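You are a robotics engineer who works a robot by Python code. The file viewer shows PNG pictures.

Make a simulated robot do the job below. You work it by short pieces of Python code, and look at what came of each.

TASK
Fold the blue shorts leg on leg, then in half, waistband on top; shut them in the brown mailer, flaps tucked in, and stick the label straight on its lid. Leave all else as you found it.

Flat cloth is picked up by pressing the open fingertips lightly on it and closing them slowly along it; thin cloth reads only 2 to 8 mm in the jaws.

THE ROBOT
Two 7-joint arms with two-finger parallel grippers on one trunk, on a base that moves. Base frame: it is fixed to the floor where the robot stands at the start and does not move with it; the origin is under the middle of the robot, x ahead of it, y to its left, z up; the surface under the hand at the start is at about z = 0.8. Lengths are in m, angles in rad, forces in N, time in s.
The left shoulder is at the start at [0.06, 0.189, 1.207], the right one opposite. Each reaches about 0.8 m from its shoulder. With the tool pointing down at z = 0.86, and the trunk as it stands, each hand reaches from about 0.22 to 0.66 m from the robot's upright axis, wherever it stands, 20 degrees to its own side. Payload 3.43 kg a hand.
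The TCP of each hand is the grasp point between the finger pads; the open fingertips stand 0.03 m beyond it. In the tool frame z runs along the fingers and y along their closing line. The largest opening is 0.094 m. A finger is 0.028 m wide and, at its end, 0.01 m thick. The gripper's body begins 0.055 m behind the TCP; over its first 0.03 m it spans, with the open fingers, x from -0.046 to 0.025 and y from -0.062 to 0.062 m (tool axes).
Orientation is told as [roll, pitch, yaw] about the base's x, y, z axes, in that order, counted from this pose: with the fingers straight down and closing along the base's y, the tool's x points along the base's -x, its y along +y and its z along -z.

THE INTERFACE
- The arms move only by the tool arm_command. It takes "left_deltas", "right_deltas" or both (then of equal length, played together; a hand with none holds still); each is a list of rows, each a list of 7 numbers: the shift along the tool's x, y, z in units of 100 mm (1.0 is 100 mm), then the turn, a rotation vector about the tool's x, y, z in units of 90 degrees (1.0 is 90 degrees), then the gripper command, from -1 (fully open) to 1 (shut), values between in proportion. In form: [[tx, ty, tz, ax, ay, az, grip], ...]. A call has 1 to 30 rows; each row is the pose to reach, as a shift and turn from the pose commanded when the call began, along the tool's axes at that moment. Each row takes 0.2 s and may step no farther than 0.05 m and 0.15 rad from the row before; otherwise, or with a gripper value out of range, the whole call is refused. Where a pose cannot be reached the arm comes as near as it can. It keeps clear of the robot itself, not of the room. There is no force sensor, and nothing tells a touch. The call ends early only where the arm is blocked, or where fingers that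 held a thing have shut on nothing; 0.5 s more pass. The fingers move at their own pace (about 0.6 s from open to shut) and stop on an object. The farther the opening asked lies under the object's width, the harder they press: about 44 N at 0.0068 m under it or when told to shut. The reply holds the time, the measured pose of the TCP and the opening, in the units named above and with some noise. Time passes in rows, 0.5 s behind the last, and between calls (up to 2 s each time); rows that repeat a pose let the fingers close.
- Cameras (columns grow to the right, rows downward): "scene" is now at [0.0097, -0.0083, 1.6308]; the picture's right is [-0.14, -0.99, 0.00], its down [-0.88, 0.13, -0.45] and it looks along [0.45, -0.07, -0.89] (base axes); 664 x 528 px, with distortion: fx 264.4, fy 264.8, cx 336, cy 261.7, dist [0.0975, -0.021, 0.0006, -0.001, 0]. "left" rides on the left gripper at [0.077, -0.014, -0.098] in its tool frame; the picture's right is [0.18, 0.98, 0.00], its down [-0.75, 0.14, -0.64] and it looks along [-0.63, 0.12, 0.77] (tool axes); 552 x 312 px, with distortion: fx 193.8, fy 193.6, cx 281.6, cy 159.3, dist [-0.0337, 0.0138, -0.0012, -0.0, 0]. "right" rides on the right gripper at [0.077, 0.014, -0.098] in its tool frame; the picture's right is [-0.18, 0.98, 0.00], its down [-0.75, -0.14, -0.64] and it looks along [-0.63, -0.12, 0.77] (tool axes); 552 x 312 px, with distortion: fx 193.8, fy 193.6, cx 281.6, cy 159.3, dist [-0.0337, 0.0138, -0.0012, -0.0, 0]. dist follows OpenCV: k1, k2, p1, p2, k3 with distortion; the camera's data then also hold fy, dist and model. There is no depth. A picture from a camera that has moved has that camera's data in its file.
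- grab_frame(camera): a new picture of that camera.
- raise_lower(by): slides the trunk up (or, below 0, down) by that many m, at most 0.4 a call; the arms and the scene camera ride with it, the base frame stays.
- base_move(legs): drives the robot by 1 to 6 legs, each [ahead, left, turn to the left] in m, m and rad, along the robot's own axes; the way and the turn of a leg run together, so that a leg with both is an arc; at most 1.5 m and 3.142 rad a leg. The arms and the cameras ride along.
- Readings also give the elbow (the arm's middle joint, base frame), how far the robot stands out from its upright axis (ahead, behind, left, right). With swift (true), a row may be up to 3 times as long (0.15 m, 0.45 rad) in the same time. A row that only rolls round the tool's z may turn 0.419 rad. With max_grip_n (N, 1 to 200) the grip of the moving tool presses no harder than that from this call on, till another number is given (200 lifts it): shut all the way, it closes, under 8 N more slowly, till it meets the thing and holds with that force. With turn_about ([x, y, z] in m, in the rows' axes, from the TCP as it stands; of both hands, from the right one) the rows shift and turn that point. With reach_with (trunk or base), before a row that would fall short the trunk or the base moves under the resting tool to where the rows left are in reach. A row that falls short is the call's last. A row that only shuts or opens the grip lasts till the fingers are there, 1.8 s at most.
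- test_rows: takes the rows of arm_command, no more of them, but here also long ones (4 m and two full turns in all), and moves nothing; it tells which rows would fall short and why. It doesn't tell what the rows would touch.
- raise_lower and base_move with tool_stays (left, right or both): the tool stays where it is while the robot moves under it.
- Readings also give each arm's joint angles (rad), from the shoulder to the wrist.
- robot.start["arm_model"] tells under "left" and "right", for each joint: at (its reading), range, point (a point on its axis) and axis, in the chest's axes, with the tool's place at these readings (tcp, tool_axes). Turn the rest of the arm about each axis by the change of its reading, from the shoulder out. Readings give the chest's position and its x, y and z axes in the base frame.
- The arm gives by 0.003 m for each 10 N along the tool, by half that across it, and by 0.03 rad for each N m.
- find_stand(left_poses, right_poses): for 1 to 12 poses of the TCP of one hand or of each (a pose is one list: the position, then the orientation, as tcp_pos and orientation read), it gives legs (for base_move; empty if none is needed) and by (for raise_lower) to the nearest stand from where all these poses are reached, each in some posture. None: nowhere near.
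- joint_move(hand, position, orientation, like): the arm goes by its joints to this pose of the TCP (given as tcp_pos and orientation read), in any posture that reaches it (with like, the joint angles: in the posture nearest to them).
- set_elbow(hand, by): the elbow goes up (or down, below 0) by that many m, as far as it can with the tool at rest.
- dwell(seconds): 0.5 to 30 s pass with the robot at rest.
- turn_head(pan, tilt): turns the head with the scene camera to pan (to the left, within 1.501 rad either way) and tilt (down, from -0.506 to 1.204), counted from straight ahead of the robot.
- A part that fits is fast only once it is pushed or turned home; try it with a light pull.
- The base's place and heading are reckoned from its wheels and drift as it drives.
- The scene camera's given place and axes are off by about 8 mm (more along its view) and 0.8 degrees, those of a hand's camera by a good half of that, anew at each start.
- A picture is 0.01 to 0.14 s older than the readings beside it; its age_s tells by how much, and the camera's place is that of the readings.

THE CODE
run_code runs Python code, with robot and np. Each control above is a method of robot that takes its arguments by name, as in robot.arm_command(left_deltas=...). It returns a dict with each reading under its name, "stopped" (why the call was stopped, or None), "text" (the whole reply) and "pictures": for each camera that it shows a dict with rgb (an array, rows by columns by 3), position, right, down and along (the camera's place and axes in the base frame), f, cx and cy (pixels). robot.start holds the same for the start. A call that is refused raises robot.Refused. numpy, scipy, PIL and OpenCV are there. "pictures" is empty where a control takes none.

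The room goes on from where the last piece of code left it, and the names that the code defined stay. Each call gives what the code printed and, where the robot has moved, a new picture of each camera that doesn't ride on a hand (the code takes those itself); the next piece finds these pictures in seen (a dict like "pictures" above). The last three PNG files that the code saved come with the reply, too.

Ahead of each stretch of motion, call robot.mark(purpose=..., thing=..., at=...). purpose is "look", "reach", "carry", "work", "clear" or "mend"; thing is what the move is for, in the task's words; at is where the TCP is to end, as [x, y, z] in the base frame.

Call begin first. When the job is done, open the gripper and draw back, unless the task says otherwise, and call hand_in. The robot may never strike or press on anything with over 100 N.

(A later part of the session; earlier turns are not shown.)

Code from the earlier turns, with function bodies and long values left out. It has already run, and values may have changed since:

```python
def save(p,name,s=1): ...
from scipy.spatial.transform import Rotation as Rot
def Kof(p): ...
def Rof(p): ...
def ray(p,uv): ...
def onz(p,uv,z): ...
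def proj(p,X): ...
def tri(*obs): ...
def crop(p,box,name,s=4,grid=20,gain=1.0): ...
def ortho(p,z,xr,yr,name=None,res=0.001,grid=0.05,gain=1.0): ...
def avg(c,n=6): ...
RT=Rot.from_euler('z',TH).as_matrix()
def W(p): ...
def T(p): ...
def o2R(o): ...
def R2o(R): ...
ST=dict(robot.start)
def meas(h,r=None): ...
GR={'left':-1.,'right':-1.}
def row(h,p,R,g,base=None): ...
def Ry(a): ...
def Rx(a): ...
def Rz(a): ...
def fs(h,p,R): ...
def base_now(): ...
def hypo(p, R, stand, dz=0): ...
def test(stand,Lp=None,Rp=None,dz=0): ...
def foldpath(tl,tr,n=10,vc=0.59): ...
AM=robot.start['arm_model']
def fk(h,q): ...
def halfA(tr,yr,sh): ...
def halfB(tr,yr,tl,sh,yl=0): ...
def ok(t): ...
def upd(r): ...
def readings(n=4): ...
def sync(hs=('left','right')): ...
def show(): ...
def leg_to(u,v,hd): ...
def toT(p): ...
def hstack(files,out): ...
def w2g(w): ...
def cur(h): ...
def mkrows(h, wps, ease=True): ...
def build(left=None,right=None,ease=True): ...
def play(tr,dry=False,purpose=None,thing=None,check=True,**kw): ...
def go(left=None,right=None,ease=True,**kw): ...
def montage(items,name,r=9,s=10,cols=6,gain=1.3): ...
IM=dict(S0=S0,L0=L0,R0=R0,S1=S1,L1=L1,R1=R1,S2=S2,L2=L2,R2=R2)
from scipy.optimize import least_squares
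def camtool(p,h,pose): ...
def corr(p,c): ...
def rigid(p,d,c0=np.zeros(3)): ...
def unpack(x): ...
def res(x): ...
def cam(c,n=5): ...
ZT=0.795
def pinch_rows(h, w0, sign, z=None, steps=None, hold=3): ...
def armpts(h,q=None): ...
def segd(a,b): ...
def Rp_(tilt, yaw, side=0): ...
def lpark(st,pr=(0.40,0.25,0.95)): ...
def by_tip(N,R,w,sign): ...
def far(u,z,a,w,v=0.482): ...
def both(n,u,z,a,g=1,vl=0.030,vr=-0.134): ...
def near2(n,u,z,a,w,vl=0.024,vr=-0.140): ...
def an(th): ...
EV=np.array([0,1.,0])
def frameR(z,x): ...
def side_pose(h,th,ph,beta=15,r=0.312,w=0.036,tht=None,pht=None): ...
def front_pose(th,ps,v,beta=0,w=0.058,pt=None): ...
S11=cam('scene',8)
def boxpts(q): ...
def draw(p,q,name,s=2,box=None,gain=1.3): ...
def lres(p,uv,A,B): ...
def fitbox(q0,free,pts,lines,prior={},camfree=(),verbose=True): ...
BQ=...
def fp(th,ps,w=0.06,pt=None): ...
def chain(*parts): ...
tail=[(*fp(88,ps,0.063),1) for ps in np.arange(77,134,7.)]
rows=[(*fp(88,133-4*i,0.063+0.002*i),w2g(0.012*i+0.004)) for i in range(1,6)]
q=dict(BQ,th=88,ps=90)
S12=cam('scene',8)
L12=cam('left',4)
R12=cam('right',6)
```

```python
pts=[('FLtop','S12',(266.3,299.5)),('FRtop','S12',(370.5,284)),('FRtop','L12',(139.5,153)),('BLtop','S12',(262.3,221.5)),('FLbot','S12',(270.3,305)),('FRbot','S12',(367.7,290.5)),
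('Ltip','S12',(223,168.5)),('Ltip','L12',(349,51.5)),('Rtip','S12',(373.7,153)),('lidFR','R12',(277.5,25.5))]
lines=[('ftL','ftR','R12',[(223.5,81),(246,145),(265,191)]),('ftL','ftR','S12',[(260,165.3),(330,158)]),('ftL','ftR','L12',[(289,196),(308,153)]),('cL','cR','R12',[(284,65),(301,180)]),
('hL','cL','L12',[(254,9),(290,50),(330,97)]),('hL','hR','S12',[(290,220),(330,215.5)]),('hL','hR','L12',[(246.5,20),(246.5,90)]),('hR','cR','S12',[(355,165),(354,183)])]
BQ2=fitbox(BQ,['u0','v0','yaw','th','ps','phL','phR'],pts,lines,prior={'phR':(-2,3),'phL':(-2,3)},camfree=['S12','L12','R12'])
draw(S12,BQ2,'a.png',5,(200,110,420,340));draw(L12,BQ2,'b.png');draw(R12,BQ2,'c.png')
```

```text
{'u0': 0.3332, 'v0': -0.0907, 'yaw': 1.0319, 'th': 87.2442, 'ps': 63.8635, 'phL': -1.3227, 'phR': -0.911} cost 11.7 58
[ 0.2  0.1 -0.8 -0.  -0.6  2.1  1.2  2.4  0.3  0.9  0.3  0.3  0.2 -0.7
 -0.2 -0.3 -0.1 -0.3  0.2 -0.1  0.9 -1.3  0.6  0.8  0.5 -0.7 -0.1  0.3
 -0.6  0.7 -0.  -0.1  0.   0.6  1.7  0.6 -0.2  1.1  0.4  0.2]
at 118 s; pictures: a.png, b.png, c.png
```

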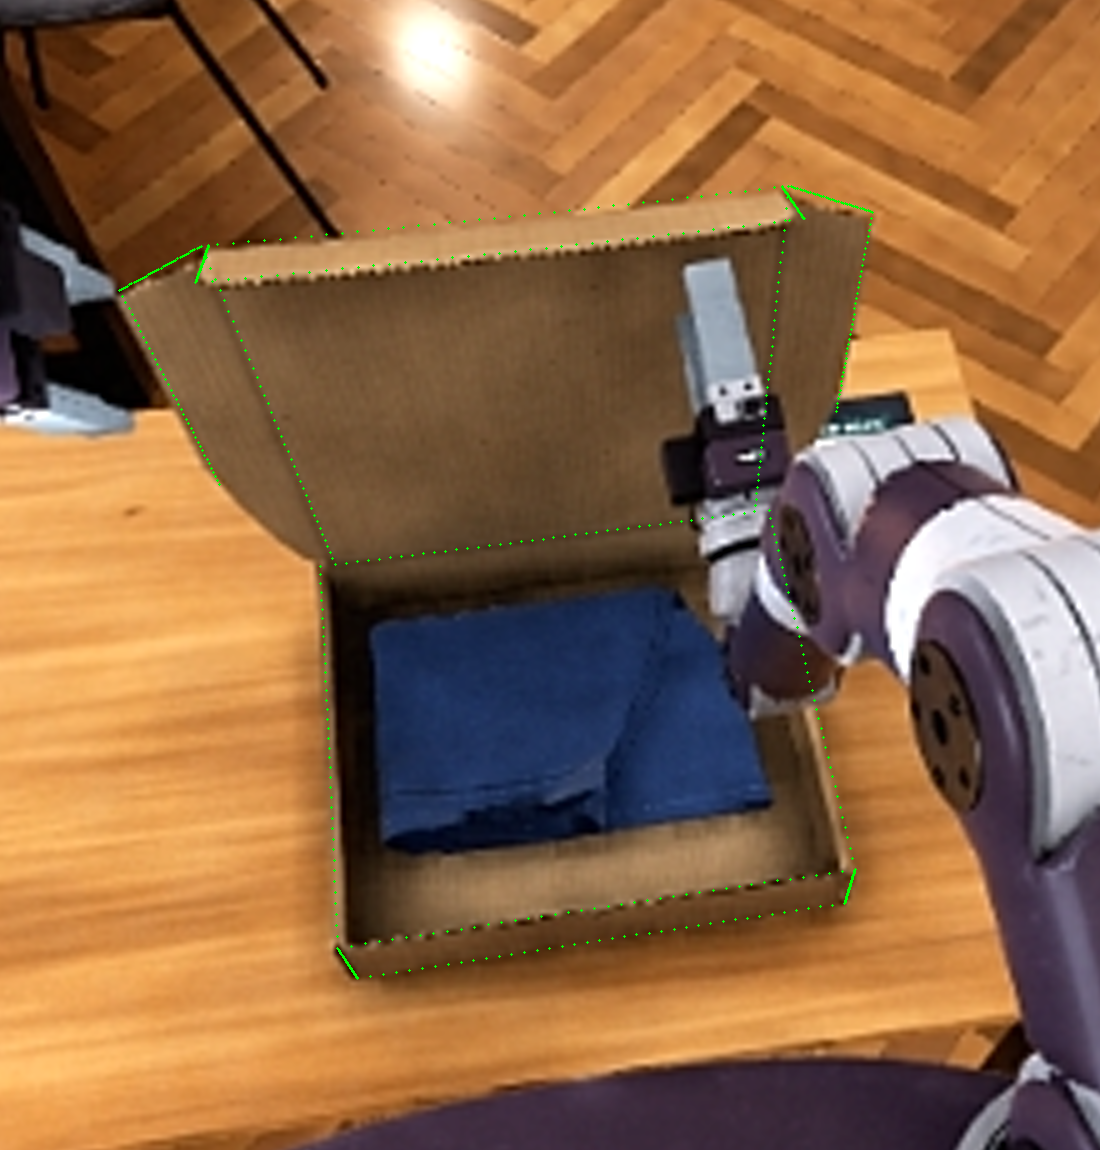

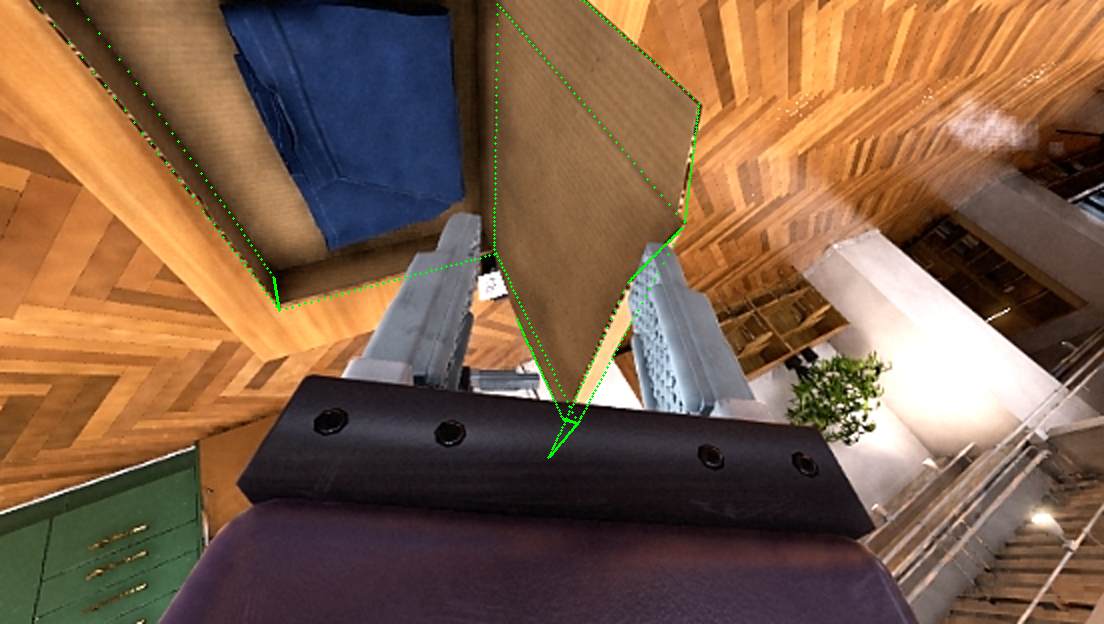

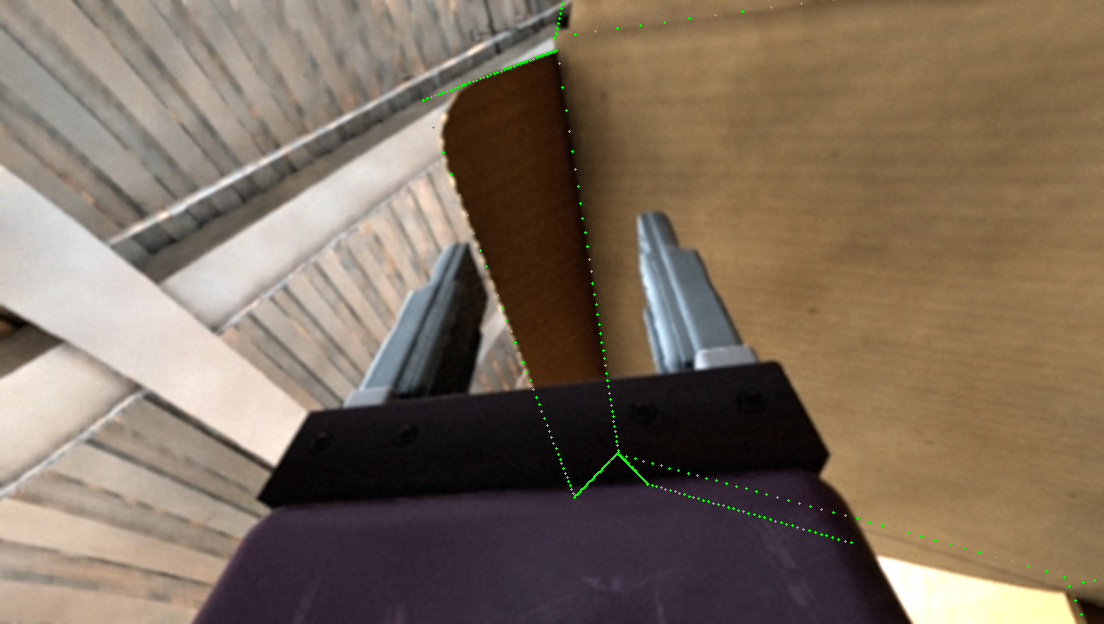

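```python
# outline of the left side flap in the lid's plane
o=boxpts(BQ);a,n=an(BQ['th'])
for uv in [(261,225.5),(256,223),(250,218),(245,213),(240,206),(236,198)]:
    d=ray(S11,uv);t=((o['hL']-S11['position'])@n)/(d@n);X=S11['position']+t*d-o['hL']
    print('r %.3f w %.3f'%(X@a,X[1]))
def B2T(p,R,q=None):
    q=q or BQ2; Rb=Rz(q['yaw']); return np.array([q['u0'],q['v0'],0])+Rb@p,Rb@R
def sp(h,th,ph,beta=45,r=0.303,w=0.047,tht=None,back=0,camin=True,q=None):
    q=q or BQ2; s=1 if h=='left' else -1
    a,n=an(th); f=np.cos(np.radians(ph))*s*EV+np.sin(np.radians(ph))*n
    p=np.array([q['D'],s*(q['W']/2-q['ci']),0.866])+r*a+w*f
    if tht is not None:
        a,n=an(tht); f=np.cos(np.radians(ph))*s*EV+np.sin(np.radians(ph))*n
    b=np.radians(beta); z=-(np.cos(b)*a+np.sin(b)*f)
    x=np.cos(b)*f-np.sin(b)*a
    return B2T(p-back*z,frameR(z,-x if camin else x),q)
def seqG(h,b0,t0,t1):
    return [sp(h,87,0,b0,tht=t0,back=0.09),sp(h,87,0,b0,tht=t0),sp(h,(87+t1)/2,0,(b0+45)/2,tht=(t0+t1)/2),sp(h,t1,0)]+[sp(h,t,p) for t,p in [(t1,20),(t1,40),(t1,60),(t1,80),(t1,98),(50,98),(40,98),(32,98),(25,98)]]+[sp(h,25,98,back=0.06)]
st0=(-0.0481,-0.0865,-0.1)
for ub in [-0.048,0.0,0.03]:
  for b0,t0,t1 in [(35,55,60),(45,50,58)]:
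    print(ub,b0,t0,test((ub,-0.0865,0),seqG('left',b0,t0,t1),seqG('right',b0,t0,t1))[:400])
```

```text
r 0.017 w 0.021
r 0.038 w 0.036
r 0.074 w 0.049
r 0.108 w 0.058
r 0.150 w 0.063
r 0.194 w 0.063
-0.048 35 55 left hand would fall short: row 1, 4, 5, 6, 7, 8, 9, 10, 11, 12, 13, 14 (row 1: joint 6 at its end (1 is at the shoulder); short by 0.042 m and 1.204 rad) | right hand would fall short: row 7, 8, 9, 10, 11, 12, 13, 14 (row 7: joint 3, 7 at its end (1 is at the shoulder); short by 0.011 m and 0.227 rad)
-0.048 45 50 left hand would fall short: row 1, 2, 3, 4, 5, 6, 7, 8, 9, 14 (row 1: joint 6 at its end (1 is at the shoulder); short by 0.074 m and 1.885 rad) | right hand would fall short: row 2, 7, 8, 9, 10, 11, 12, 13, 14 (row 2: the arm is stretched; short by 0.006 m and 0.0 rad)
0.0 35 55 left hand would fall short: row 4, 5, 6, 7, 8, 9, 10, 11, 12, 13, 14 (row 4: joint 3, 7 at its end (1 is at the shoulder); short by 0.034 m and 2.897 rad) | right hand would fall short: row 6, 7, 8, 9, 10, 11, 12, 13, 14 (row 6: joint 3, 7 at its end (1 is at the shoulder); short by 0.009 m and 0.192 rad)
0.0 45 50 left hand would fall short: row 1, 2, 3, 5, 6, 7, 8, 9, 10, 13, 14 (row 1: joint 3, 6 at its end (1 is at the shoulder); short by 0.052 m and 1.763 rad) | right hand would fall short: row 6, 7, 8, 9, 10, 11, 12, 13, 14 (row 6: joint 3, 7 at its end (1 is at the shoulder); short by 0.018 m and 0.384 rad)
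0.03 35 55 left hand would fall short: row 4, 5, 6, 7, 8, 9, 10, 11, 12, 13, 14 (row 4: joint 3, 7 at its end (1 is at the shoulder); short by 0.036 m and 3.002 rad) | right hand would fall short: row 5, 6, 7, 8, 9, 10, 11, 12, 13, 14 (row 5: joint 3, 7 at its end (1 is at the shoulder); short by 0.003 m and 0.052 rad)
0.03 45 50 left hand would fall short: row 1, 2, 3, 5, 6, 7, 8, 9, 10, 12, 13, 14 (row 1: joint 3, 6 at its end (1 is at the shoulder); short by 0.044 m and 1.658 rad) | right hand would fall short: row 5, 6, 7, 8, 9, 10, 11, 12, 13, 14 (row 5: joint 3, 7 at its end (1 is at the shoulder); short by 0.012 m and 0.244 rad)
at 118 s; pictures: scene
```

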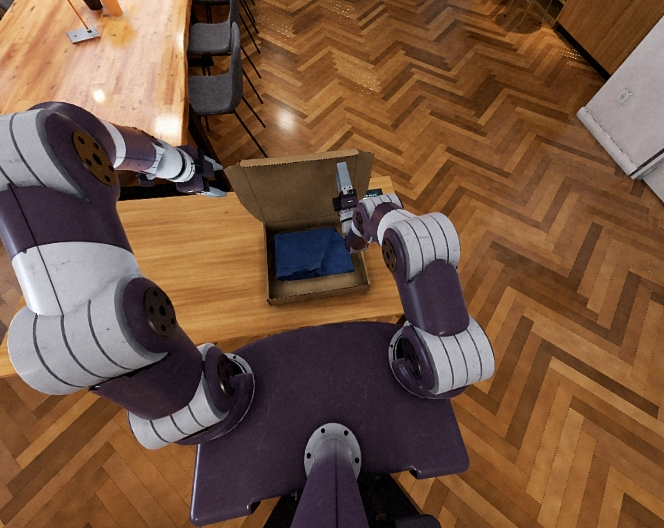

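```python
def sp2(h,th,ph,beta=50,tht=None,back=0,r=0.293,w=0.047,q=None): return sp(h,th,ph,beta,r,w,tht,back,False,q)
def seqG(h,t0,t1):
    return [sp2(h,87,0,tht=t0,back=0.08),sp2(h,87,0,tht=t0),sp2(h,(87+t1)/2,0,tht=(t0+t1)/2),sp2(h,t1,0)]+[sp2(h,t,p) for t,p in [(t1,20),(t1,40),(t1,60),(t1,80),(t1,98),(50,98),(40,98),(34,98)]]+[sp2(h,36,98,back=0.06)]
via=(np.array([0.52,-0.30,1.19]),frameR(np.array([0.8,0.5,-0.1]),np.array([0.4,-1,0.])))
for ub in [-0.048,-0.02,0.01,0.04]:
  for t0,t1 in [(50,60),(60,62)]:
    print(ub,t0,test((ub,-0.0865,0),None,[via]+seqG('right',t0,t1))[:300])
def gcloud(h,w):
    pts=[]
    def bx(x,y,z,n=(4,4,5)):
        g=np.array(np.meshgrid(np.linspace(*x,n[0]),np.linspace(*y,n[1]),np.linspace(*z,n[2]))).reshape(3,-1).T; pts.append(g)
    for s in (1,-1):
        bx((-0.014,0.014),(s*w/2,s*(w/2+0.01)),(0.008,0.03)); bx((-0.014,0.014),(s*w/2,s*(w/2+0.018)),(-0.055,0.008),(4,3,9))
    bx((-0.025,0.025),(-0.062,0.062),(-0.10,-0.055),(7,16,6)); bx((-0.046,-0.025),(-0.03,0.03),(-0.10,-0.055),(4,8,6))
    cy=-0.014 if h=='left' else 0.014
    bx((0.066,0.102),(cy-0.018,cy+0.018),(-0.125,-0.088),(5,5,5)); bx((0.03,0.08),(cy-0.008,cy+0.008),(-0.135,-0.11),(6,2,3))
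    for z in np.linspace(-0.25,-0.10,10): pts.append(np.array([[0.042*np.cos(t),0.042*np.sin(t),z] for t in np.linspace(0,6.28,16)]))
    return np.vstack(pts)
def rectd(P,o,e1,e2):
    l1,l2=np.linalg.norm(e1),np.linalg.norm(e2); d=P-o
    a=np.clip(d@e1/l1,0,l1);b=np.clip(d@e2/l2,0,l2)
    return np.linalg.norm(d-np.outer(a,e1/l1)-np.outer(b,e2/l2),axis=1).min()
def clear(h,p,R,w,q):
    P=p+gcloud(h,w)@R.T;o=boxpts(q)
    return {k:round(1000*v) for k,v in dict(frontflap=rectd(P,o['lidFL'],o['lidFR']-o['lidFL'],o['ftL']-o['lidFL']),lid=rectd(P,o['hL'],o['hR']-o['hL'],o['cL']-o['hL']),
      front=rectd(P,o['FLtop'],o['FRtop']-o['FLtop'],o['FLbot']-o['FLtop']),lw=rectd(P,o['FLtop'],o['BLtop']-o['FLtop'],o['FLbot']-o['FLtop']),rw=rectd(P,o['FRtop'],o['BRtop']-o['FRtop'],o['FRbot']-o['FRtop']),table=P[:,2].min()-ZT).items()}
for th,ph in [(60,0),(60,40),(60,70),(60,98),(40,98),(36,98),(34,98)]:
    print(th,ph,clear('right',*sp2('right',th,ph),0.003,dict(BQ2,th=th)))
```

```text
-0.048 50 right hand would fall short: row 2, 3 (row 2: the arm is stretched; short by 0.004 m and 0.017 rad)
-0.048 60 right hand would fall short: row 2, 3, 4 (row 2: the arm is stretched; short by 0.015 m and 0.105 rad)
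-0.02 50 right hand would fall short: row 14 (row 14: the arm would meet the robot's body; short by 0.019 m and 0.017 rad)
-0.02 60 right hand would fall short: row 3, 14 (row 3: the arm is stretched; short by 0.06 m and 0.0 rad)
0.01 50 right hand would fall short: row 14 (row 14: the arm would meet the robot's body; short by 0.054 m and 0.035 rad)
0.01 60 right hand would fall short: row 14 (row 14: the arm would meet the robot's body; short by 0.054 m and 0.035 rad)
0.04 50 right hand would fall short: row 13, 14 (row 13: the arm would meet the robot's body; short by 0.026 m and 0.087 rad)
0.04 60 right hand would fall short: row 13, 14 (row 13: the arm would meet the robot's body; short by 0.026 m and 0.087 rad)
60 0 {'frontflap': 59, 'lid': 15, 'front': 289, 'lw': 460, 'rw': 224, 'table': 290}
60 40 {'frontflap': 32, 'lid': 15, 'front': 215, 'lw': 448, 'rw': 196, 'table': 236}
60 70 {'frontflap': 12, 'lid': 15, 'front': 156, 'lw': 411, 'rw': 147, 'table': 216}
60 98 {'frontflap': 5, 'lid': 13, 'front': 154, 'lw': 352, 'rw': 150, 'table': 217}
40 98 {'frontflap': 5, 'lid': 13, 'front': 34, 'lw': 318, 'rw': 50, 'table': 102}
36 98 {'frontflap': 5, 'lid': 13, 'front': 11, 'lw': 310, 'rw': 37, 'table': 77}
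34 98 {'frontflap': 5, 'lid': 13, 'front': 2, 'lw': 307, 'rw': 34, 'table': 65}
at 118 s; pictures: scene
```

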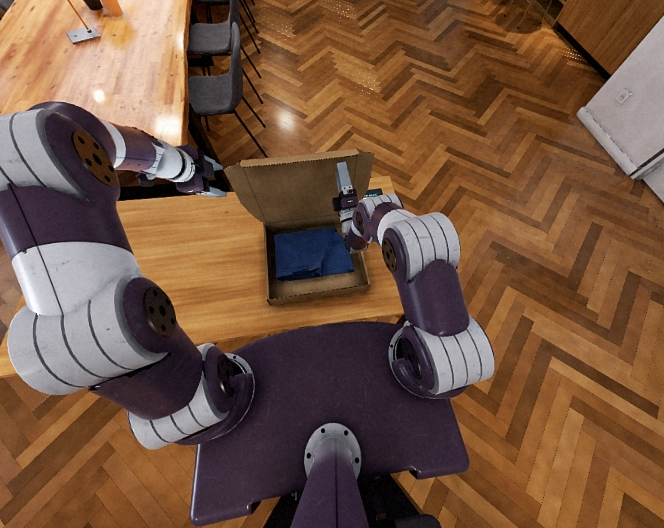

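```python
def flapcloud(h,th,ph,q=None):
    q=q or BQ2; s=1 if h=='left' else -1
    a,n=an(th); f=np.cos(np.radians(ph))*s*EV+np.sin(np.radians(ph))*n
    o=np.array([q['D'],s*(q['W']/2-q['ci']),0.866]); P=[]
    for w in np.linspace(0,0.06,31):
        for r in np.linspace(0.18,0.338-0.022*w/0.06,80): P.append(o+r*a+w*f)
    return np.array([q['u0'],q['v0'],0])+np.array(P)@Rz(q['yaw']).T
def ingap(h,p,R,th,ph):
    X=(flapcloud(h,th,ph)-p)@R; m=(abs(X[:,0])<=0.015)&(X[:,2]<=0.031)
    return (X[m,1].min().round(4),X[m,1].max().round(4),X[m,2].min().round(4)) if m.any() else None
for be,r_ in [(50,0.293),(55,0.29),(60,0.288),(65,0.285)]:
    print(be,r_,[ (ph,clear('right',*sp2('right',62,ph,be,r=r_),0.003,dict(BQ2,th=62))['frontflap']) for ph in (70,90,105,118)],ingap('right',*sp2('right',62,0,be,r=r_),62,0))
def seqP(h,be=60,r_=0.288,t1=62):
    return [sp2(h,85,0,35,tht=52,back=0.085,r=0.297),sp2(h,85,0,35,tht=52,back=0.01,r=0.297),sp2(h,73,0,45,tht=56,back=0.005,r=0.294),sp2(h,t1,0,be,r=r_)]+[sp2(h,t1,p,be,r=r_) for p in (20,40,60,80,100,116,80,60)]+[sp2(h,t1,55,be,r=r_,back=0.06)]
s=seqP('right');print(ingap('right',*s[0],87,0),ingap('right',*s[1],87,0),ingap('right',*s[2],77,0))
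print(clear('right',*s[0],0.075,BQ2),clear('right',*s[1],0.075,BQ2),clear('right',*s[2],0.075,dict(BQ2,th=77)))
for ub in [-0.048,-0.02]:
    print(ub,test((ub,-0.0865,0),None,[via]+seqP('right'))[:400])
print([ (p,(sp2('left',62,p,60,r=0.288)[0]-0.205*sp2('left',62,p,60,r=0.288)[1][:,2]).round(3),(sp2('right',62,p,60,r=0.288)[0]-0.205*sp2('right',62,p,60,r=0.288)[1][:,2]).round(3)) for p in (0,116)])
```

```text
50 0.293 [(70, 12), (90, 9), (105, 3), (118, 0)] (np.float64(-0.0), np.float64(0.0), np.float64(-0.0247))
55 0.29 [(70, 19), (90, 16), (105, 10), (118, 3)] (np.float64(-0.0), np.float64(0.0), np.float64(-0.0256))
60 0.288 [(70, 26), (90, 22), (105, 17), (118, 10)] (np.float64(-0.0), np.float64(0.0), np.float64(-0.0235))
65 0.285 [(70, 34), (90, 30), (105, 25), (118, 19)] (np.float64(-0.0), np.float64(0.0), np.float64(-0.0212))
None (np.float64(-0.0237), np.float64(0.0045), np.float64(-0.0055)) (np.float64(-0.0291), np.float64(-0.0117), np.float64(-0.014))
{'frontflap': 72, 'lid': 70, 'front': 400, 'lw': 541, 'rw': 307, 'table': 367} {'frontflap': 47, 'lid': 34, 'front': 382, 'lw': 478, 'rw': 251, 'table': 318} {'frontflap': 51, 'lid': 26, 'front': 329, 'lw': 468, 'rw': 234, 'table': 303}
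-0.048 every row is in reach
-0.02 every row is in reach
[(0, array([0.488, 0.319, 1.211]), array([ 0.502, -0.494,  1.211])), (116, array([ 0.315, -0.008,  1.116]), array([ 0.318, -0.174,  1.116]))]
at 118 s; pictures: scene
```

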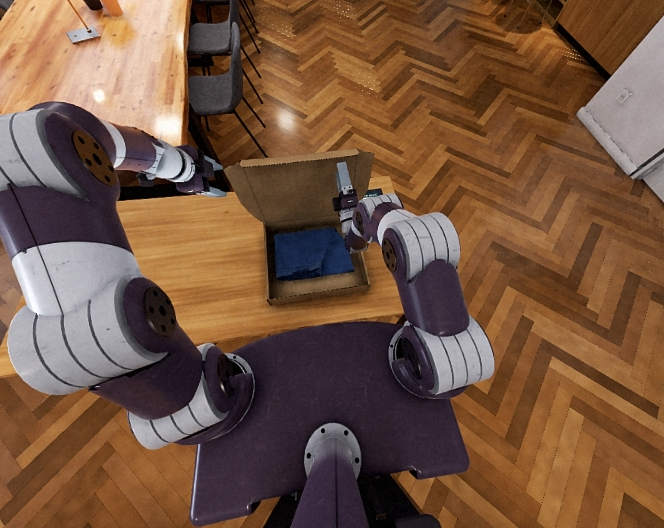

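```python
def pathclear(tr,q):
    out={}
    for h,v in tr.items():
        F=np.vstack([flapcloud(k,q['th'],q['phL' if k=='left' else 'phR'],q) for k in ('left','right')])[::7]
        from scipy.spatial import cKDTree
        tree=cKDTree(F); m={}
        for p,R,g in v:
            w=(1-g)*0.047; c=clear(h,p,R,w,q); c['side']=round(1000*tree.query(p+gcloud(h,w)@R.T)[0].min())
            for k in c: m[k]=min(m.get(k,999),c[k])
        out[h]=m
    return out
g=w2g(0.07)
pr_,Rr_=seqP('right')[0]; pl_,Rl_=seqP('left')[0]; print(pr_,pl_)
Rv=frameR(np.array([0.9,0.3,-0.05]),np.array([0.3,-1,0.]))
tr=build(right=[(6,[0.535,-0.29,1.19],Rv,g),(12,pr_,Rr_,g)])
print(pathclear(tr,BQ2)); play(tr,dry=True)
r=play(tr,purpose='reach',thing='brown mailer (right side flap)')
show()
```

```text
[ 0.6145 -0.3633  1.2167] [0.6045 0.1919 1.2167]
{'right': {'frontflap': 23, 'lid': 50, 'front': 179, 'lw': 363, 'rw': 183, 'table': 247, 'side': 43}}
right rows 18 max step 0.021 ang 0.119
every row is in reach
left T [0.5293 0.1447 1.2703] rpy [ 31.  -12.8 -97.6] w 0.0602 err mm [-0.7 -0.3  0.3] deg [ 0.1 -0.2  0.1] q [ 0.22  0.36  0.51  1.44  0.81  0.52 -2.52]
right T [ 0.6131 -0.3633  1.2168] rpy [-43.7 -27.  114.2] w 0.0702 err mm [-1.4 -0.   0.1] deg [ 0.1 -0.1 -0.2] q [ 0.4   1.04  0.14  1.01 -2.06 -0.97  0.27]
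stand [-0.0481 -0.0865] -0.1 chest z 1.373 t 122.6 stopped None
at 123 s; pictures: scene
```

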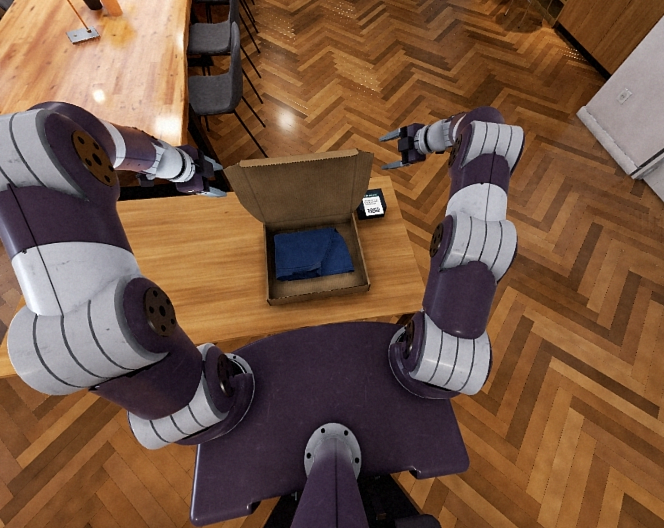

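```python
def fkT(h,q):
    tcp,Rr,_=fk(h,q); cp=np.array(ST['chest position']);A=np.array(ST['chest axes']).T
    return T(cp+A@tcp),RT.T@A@Rr
def ik(h,p,R,q0):
    lo,hi=np.array(AM[h]['range']).T
    def f(q):
        pp,RR=fkT(h,q); return np.r_[(pp-p)*10,Rot.from_matrix(RR@R.T).as_rotvec(),0.02*(q-q0)]
    s=least_squares(f,np.clip(q0,lo+1e-3,hi-1e-3),bounds=(lo,hi)); return s.x,np.linalg.norm(s.fun[:6])
pl2,_=sp2('left',85,0,35,tht=52,back=0.105,r=0.297)
qL,e=ik('left',pl2,Rl_,np.array(ST['right_joint angles']));print(qL,e)
q0=np.array(ST['left_joint angles'])
path=[(*fkT('left',q0+(qL-q0)*t),GR['left']) for t in np.linspace(0,1,21)]
c=pathclear({'left':path},BQ2);print(c);print(np.array([x[0] for x in path])[::2])
if min(c['left'].values())>25:
    robot.mark(purpose='reach',thing='brown mailer (left side flap)',at=list(map(float,W(pl2))))
    r=upd(robot.joint_move(hand='left',position=list(map(float,W(pl2))),orientation=list(map(float,R2o(RT@Rl_))),like=list(map(float,qL))))
    sync(['left']);show()
    S13=cam('scene',5);L13=cam('left',3);R13=cam('right',5)
    draw(S13,BQ2,'a.png',5,(180,110,420,340));draw(L13,BQ2,'b.png');draw(R13,BQ2,'c.png')
```

```text
[ 0.4239  0.9469  0.1791  1.1166 -2.0281 -0.9458  0.2269] 0.0001496194909123557
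{'left': {'frontflap': 52, 'lid': 87, 'front': 404, 'lw': 327, 'rw': 545, 'table': 384, 'side': 60}}
[[0.528  0.1438 1.2717]
 [0.5436 0.1955 1.2621]
 [0.5657 0.24   1.2656]
 [0.592  0.2718 1.2778]
 [0.619  0.2877 1.2933]
 [0.6425 0.2877 1.3062]
 [0.6584 0.2743 1.3116]
 [0.6631 0.2526 1.3063]
 [0.6542 0.2292 1.2893]
 [0.6309 0.2108 1.2624]
 [0.5943 0.2032 1.2296]]
left T [0.5946 0.2038 1.2297] rpy [  43.7  -27.1 -112.4] w 0.0602 err mm [0. 0. 0.] deg [0. 0. 0.] q [ 0.42  0.96  0.13  1.16 -2.02 -0.95  0.22]
right T [ 0.6133 -0.3628  1.2169] rpy [-43.7 -27.  114.2] w 0.0702 err mm [-1.3  0.4  0.2] deg [ 0.1 -0.1 -0.2] q [ 0.4   1.05  0.1   1.04 -2.06 -0.97  0.27]
stand [-0.0481 -0.0865] -0.1 chest z 1.371 t 126.2 stopped None
at 126 s; pictures: scene, a.png, b.png, c.png
```

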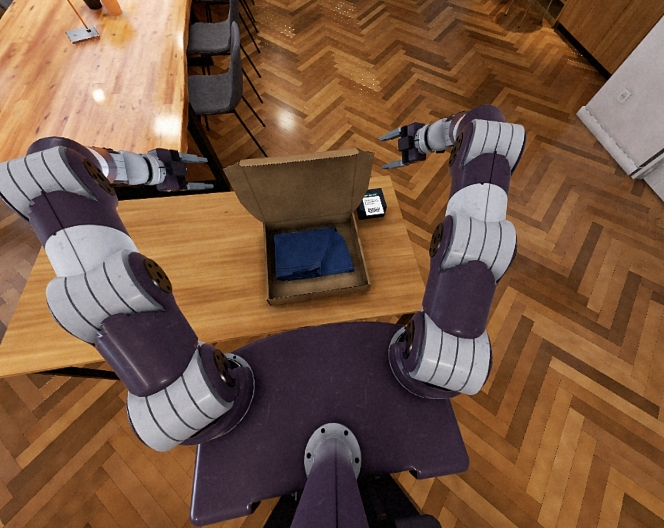

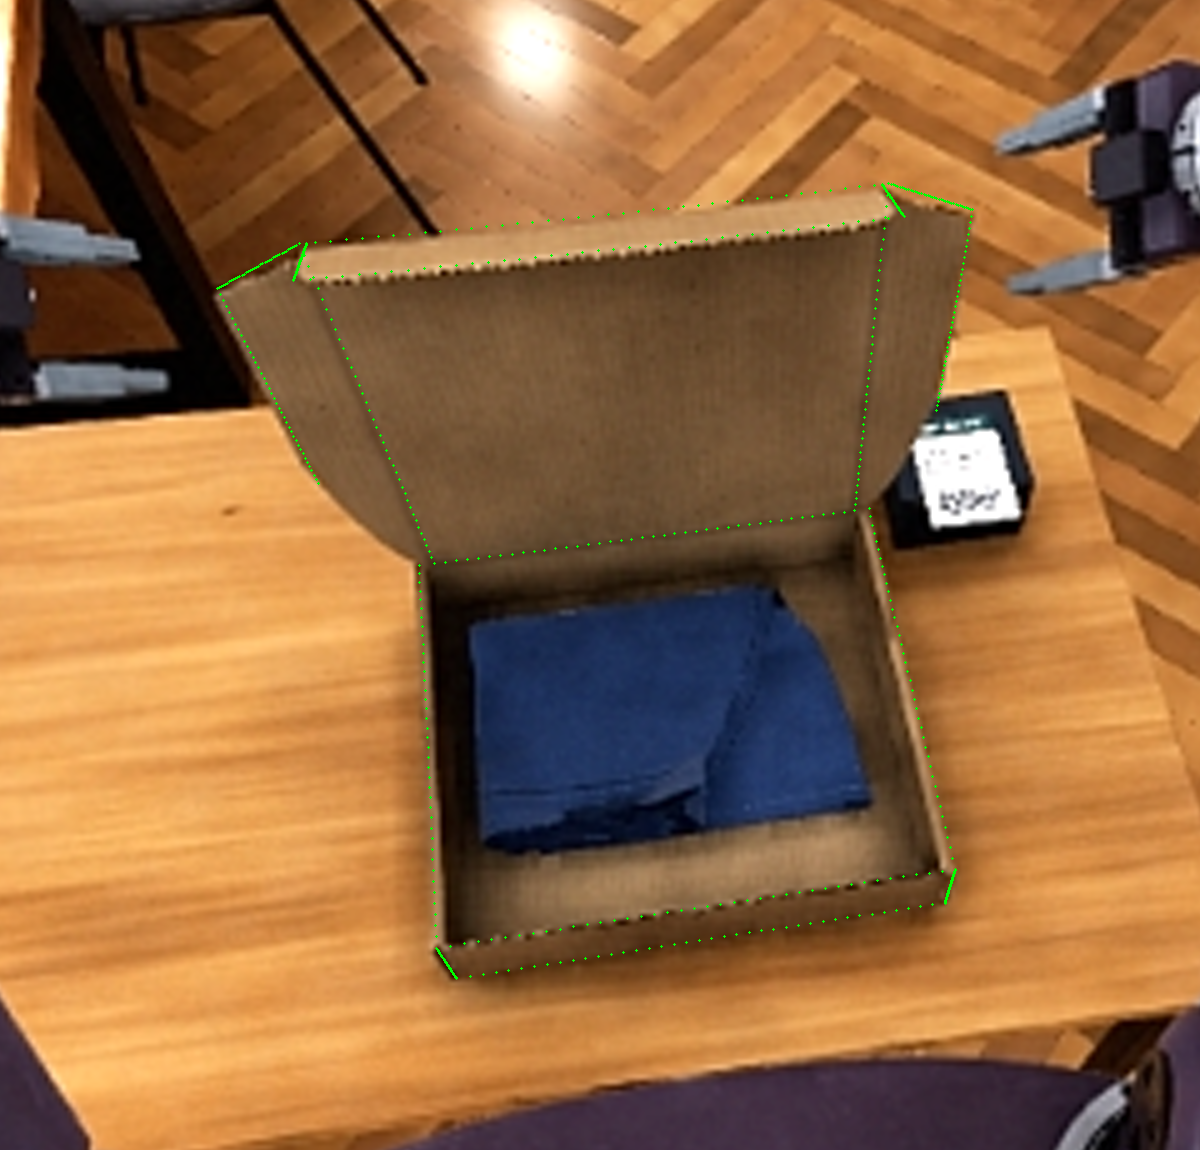

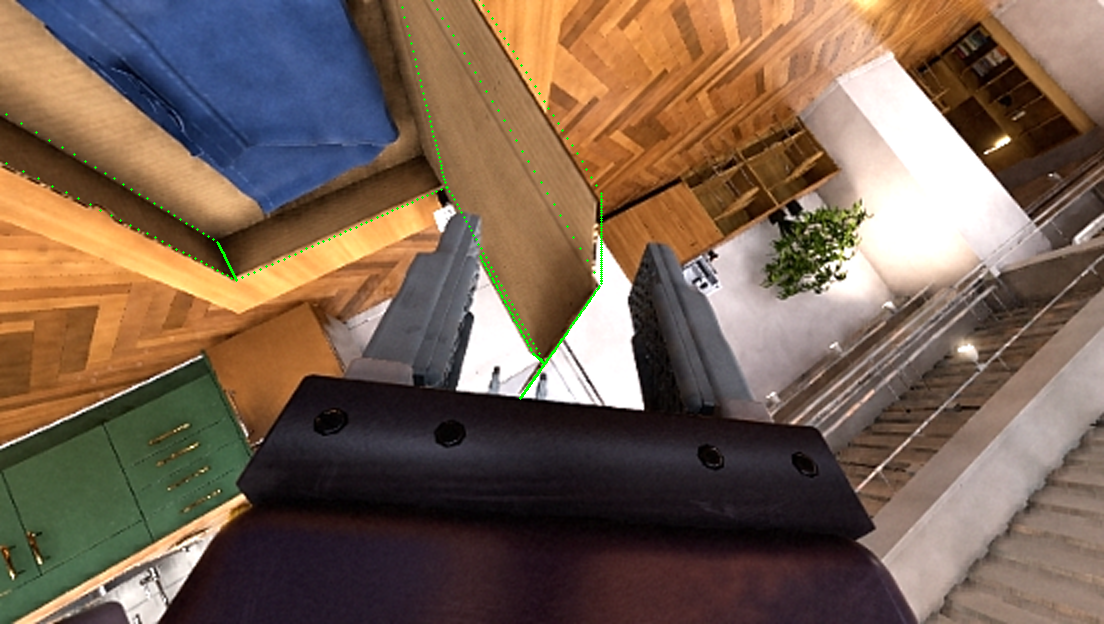

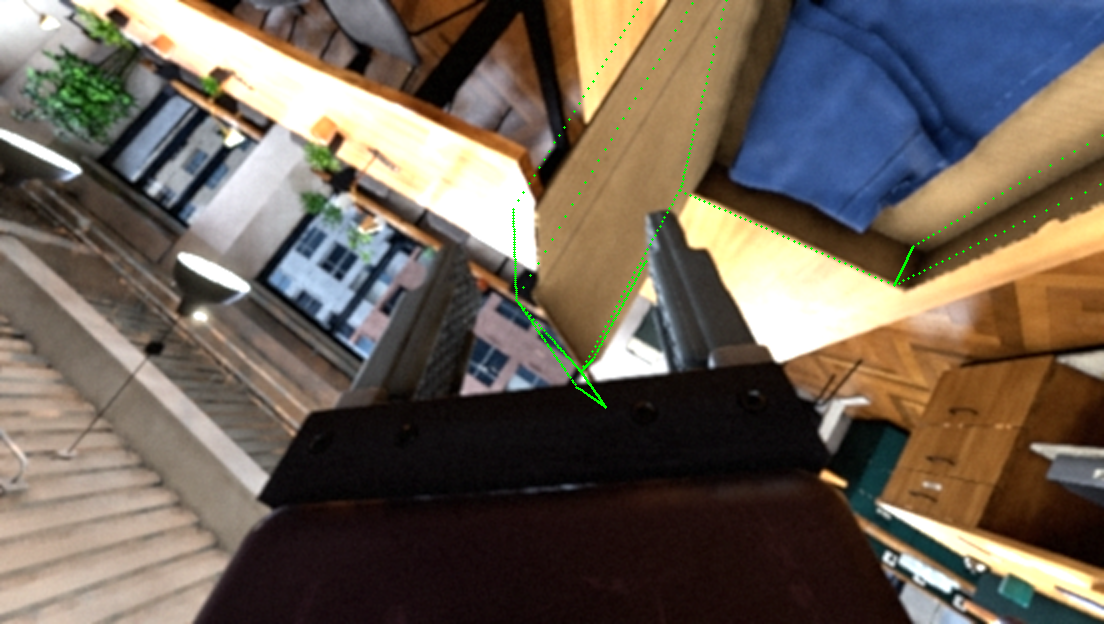

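```python
R13=cam('right',8)
ptsR=[('Rtip',(268.5,105)),('lidFR',(267.5,149)),('FLtop',(451,145)),('BLtop',(346,98))]
ptsL=[('Ltip',(298.5,103)),('lidFL',(299,143)),('FRtop',(118,139)),('BRtop',(222,94))]
montage([(k,R13,uv) for k,uv in ptsR]+[(k,L13,uv) for k,uv in ptsL],'a.png',r=14,s=9,cols=4,gain=1.1)
def handoff(p,h,pts,q,verbose=True):
    o=boxpts(q);tcp=T(meas(h)[0])
    def mv(x):
        c=dict(p);R=Rot.from_rotvec(x[3:]).as_matrix();c['position']=R@(p['position']-tcp)+tcp+x[:3]
        for k in ['right','down','along']: c[k]=R@p[k]
        return c
    def f(x):
        c=mv(x); return np.r_[np.concatenate([(proj(c,o[k])[0]-uv)/1.2 for k,uv in pts]),x[:3]/0.005,x[3:]/0.01]
    s=least_squares(f,np.zeros(6),x_scale=0.003)
    if verbose: print(h,'true-told mm',(s.x[:3]*1000).round(1),'deg',np.degrees(s.x[3:]).round(2),s.fun[:-6].round(1))
    return s.x
oR=handoff(R13,'right',ptsR,BQ2);oL=handoff(L13,'left',ptsL,BQ2)
```

```text
right true-told mm [ 6.7 -4.8  6.8] deg [-0.28 -0.77 -0.53] [-0.4 -0.5  0.2  1.   0.4  0.  -1.3 -1. ]
left true-told mm [ 0.2  7.4 -1.5] deg [-0.41  0.04  0.09] [ 0.5 -1.6 -0.8  1.7  0.1  0.6  0.3 -0.4]
at 126 s; pictures: a.png
```

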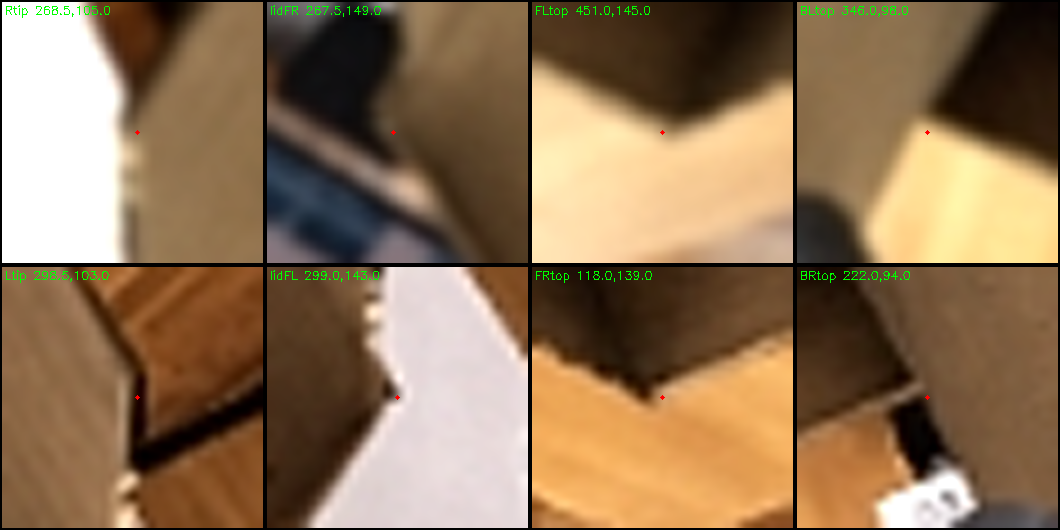

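```python
OFF={'right':np.array([0.006,-0.002,0.004]),'left':np.array([0.0,0.003,-0.001])}
def S_(h,*a,**k):
    p,R=sp2(h,*a,**k); return p-OFF[h],R
def capture(h):
    return [(5,*S_(h,85,0,35,tht=52,back=0.01,r=0.297),w2g(0.07)),(4,*S_(h,73,0,46,tht=57,back=0.005,r=0.294),w2g(0.045)),(4,*S_(h,62,0,60,r=0.289),w2g(0.016)),(3,None,None,1),(1,None,None,1)]
tr=build(left=capture('left'),right=capture('right'))
for h in tr:
    tr[h]=[(p,R,(1 if i>=13 else g)) for i,(p,R,g) in enumerate(tr[h])]
full={h:tr[h]+[(*S_(h,62,p,60,r=0.289),1) for p in (15,30,45,60,75,90,105,116,100,80,60)] for h in tr}
play(full,dry=True)
r=play(tr,purpose='reach',thing='brown mailer (side flaps)',max_grip_n=18)
show()
S13=cam('scene',5);L13=cam('left',3);R13=cam('right',5);q=dict(BQ2,th=62,phL=0,phR=0)
draw(S13,q,'a.png',5,(180,110,420,340));draw(L13,q,'b.png');draw(R13,q,'c.png')
```

```text
left rows 28 max step 0.027 ang 0.349
right rows 28 max step 0.021 ang 0.349
every row is in reach
left T [0.5383 0.1385 1.1213] rpy [  46.4  -49.9 -127.5] w 0.0067 err mm [-0.2 -0.4 -0.9] deg [0.2 0.1 0.3] q [ 0.42  1.29  0.16  1.   -1.97 -1.3   0.17]
right T [ 0.5391 -0.3133  1.117 ] rpy [-46.  -50.5 129.7] w 0.0068 err mm [-1.7  0.4 -0.2] deg [0.5 0.7 0.1] q [ 0.43  1.36  0.13  0.9  -2.02 -1.36  0.22]
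stand [-0.0481 -0.0865] -0.1 chest z 1.371 t 131.3 stopped None
at 131 s; pictures: scene, a.png, b.png, c.png
```

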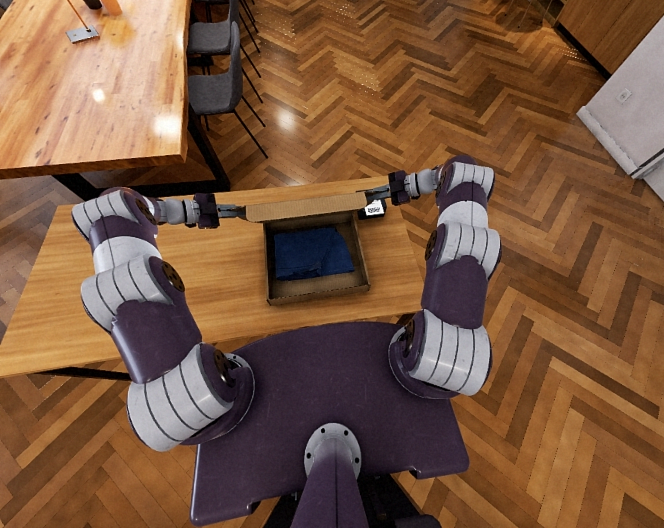

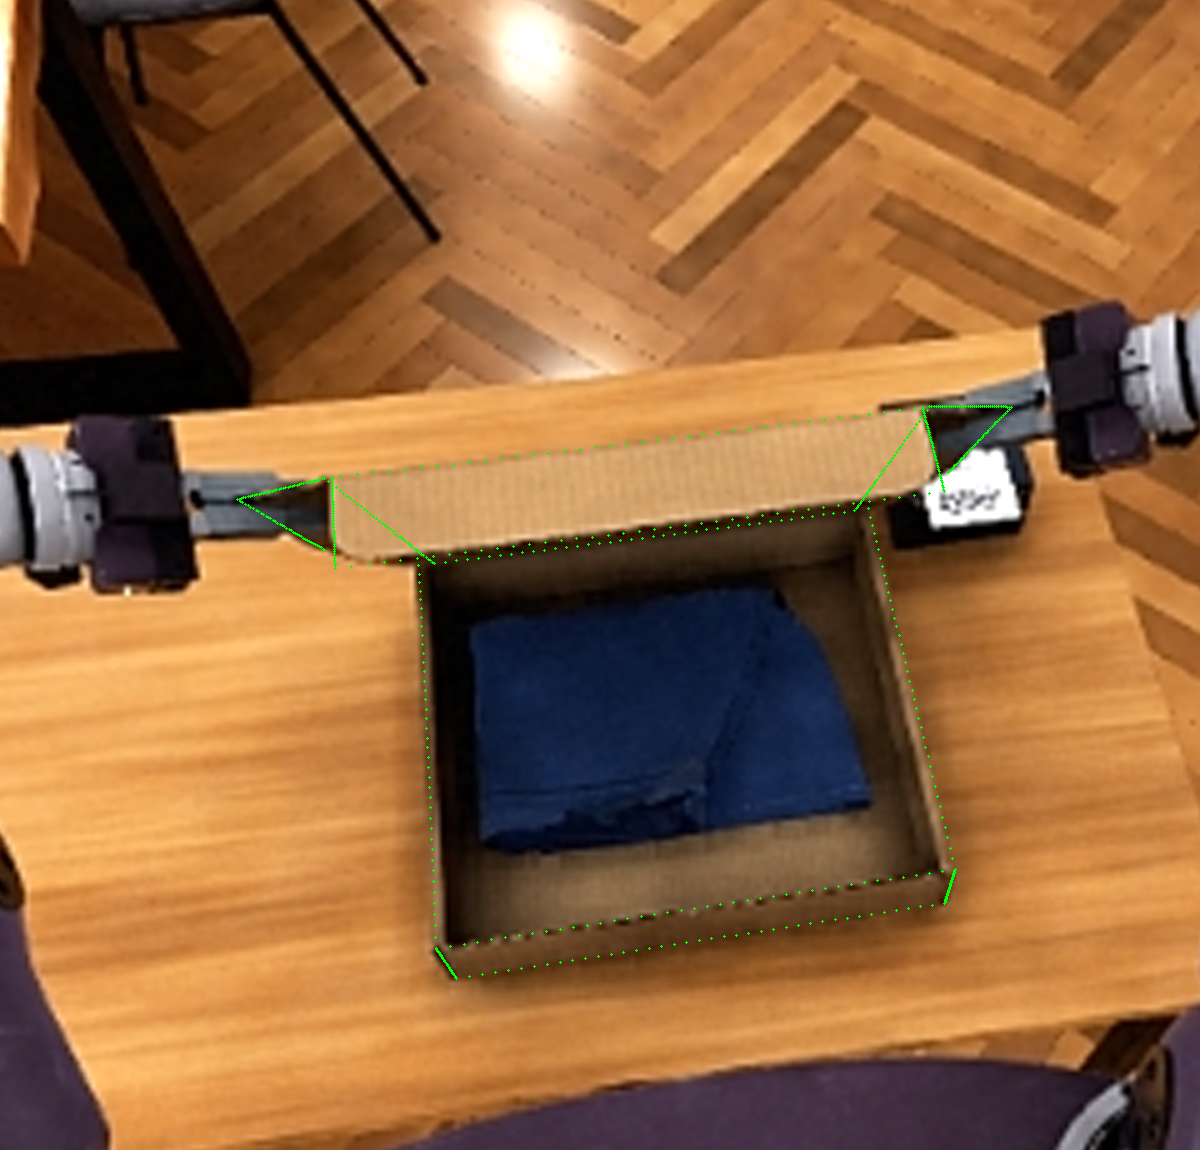

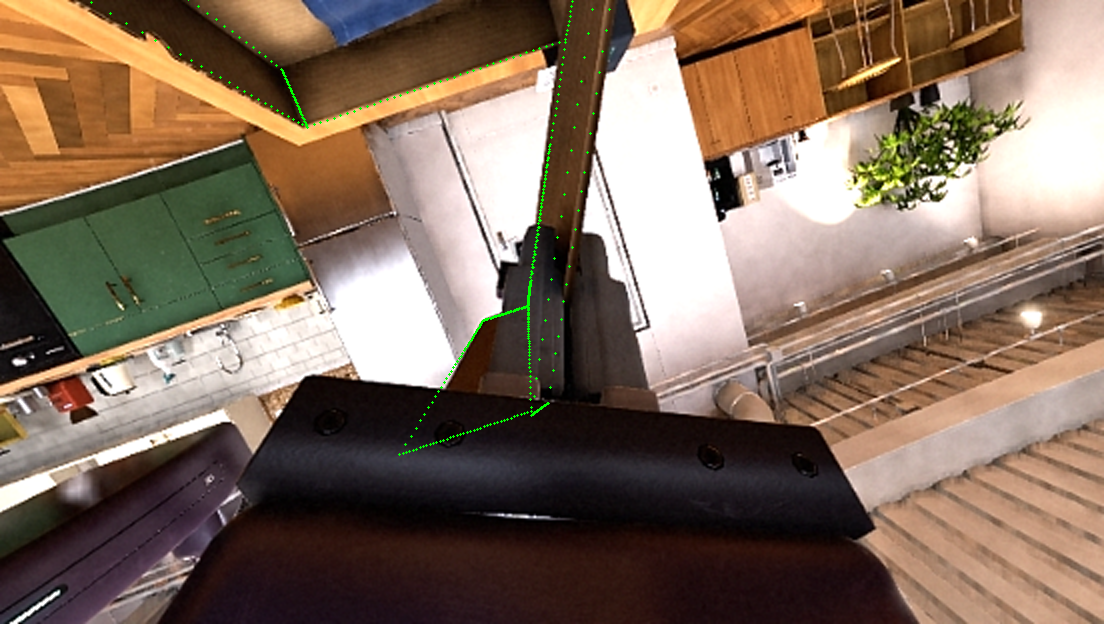

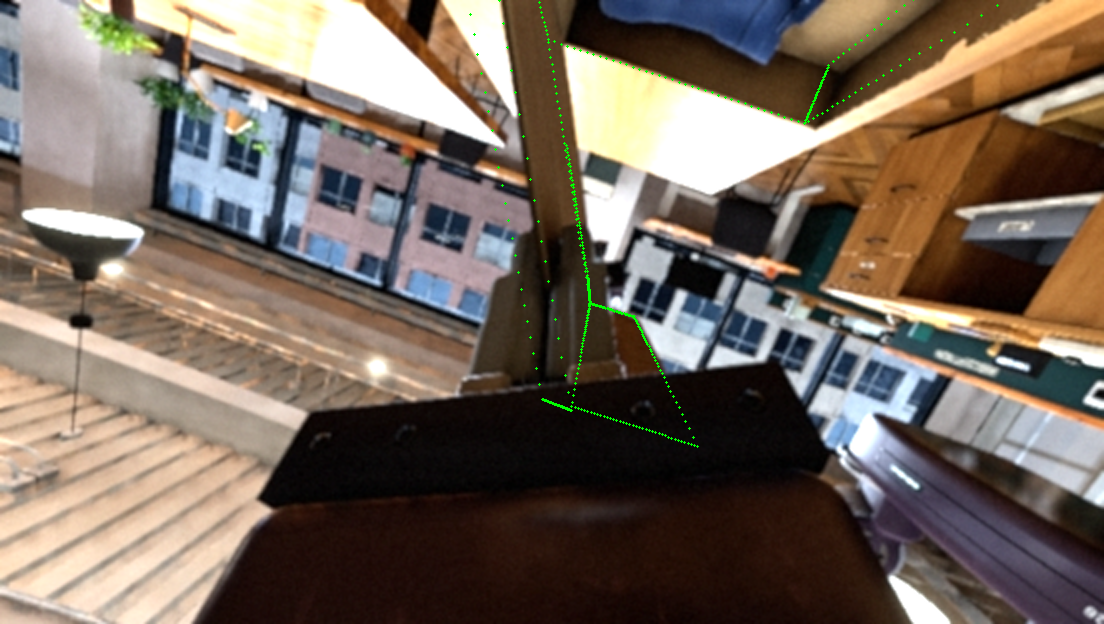

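```python
readings(1);print(ST['left_gripper_width'],ST['right_gripper_width'])
tr={h:[(*S_(h,62,p,60,r=0.289),1) for p in (4,11,19,27,35,43,51,58)] for h in ('left','right')}
r=play(tr,purpose='work',thing='brown mailer (side flaps)')
show()
S13=cam('scene',4);L13=cam('left',2);R13=cam('right',4);q=dict(BQ2,th=62,phL=58,phR=58)
draw(S13,q,'a.png',5,(180,110,420,340));draw(L13,q,'b.png');draw(R13,q,'c.png')
```

```text
0.0067 0.0068
left T [0.503  0.1182 1.1022] rpy [ 68.9 -74.4 -95.7] w 0.0067 err mm [-0.7  2.  -1.3] deg [ 0.1 -0.1  0.3] q [ 0.32  1.08  0.61  1.48 -0.78 -1.49 -0.27]
right T [ 0.5036 -0.2939  1.0999] rpy [-68.5 -74.6  97.4] w 0.0068 err mm [-1.6 -1.6  1.4] deg [ 0.1  0.1 -0.3] q [ 0.37  1.09  0.6   1.45 -0.86 -1.47 -0.25]
stand [-0.0481 -0.0865] -0.1 chest z 1.3711 t 133.5 stopped None
at 133 s; pictures: scene, a.png, b.png, c.png
```

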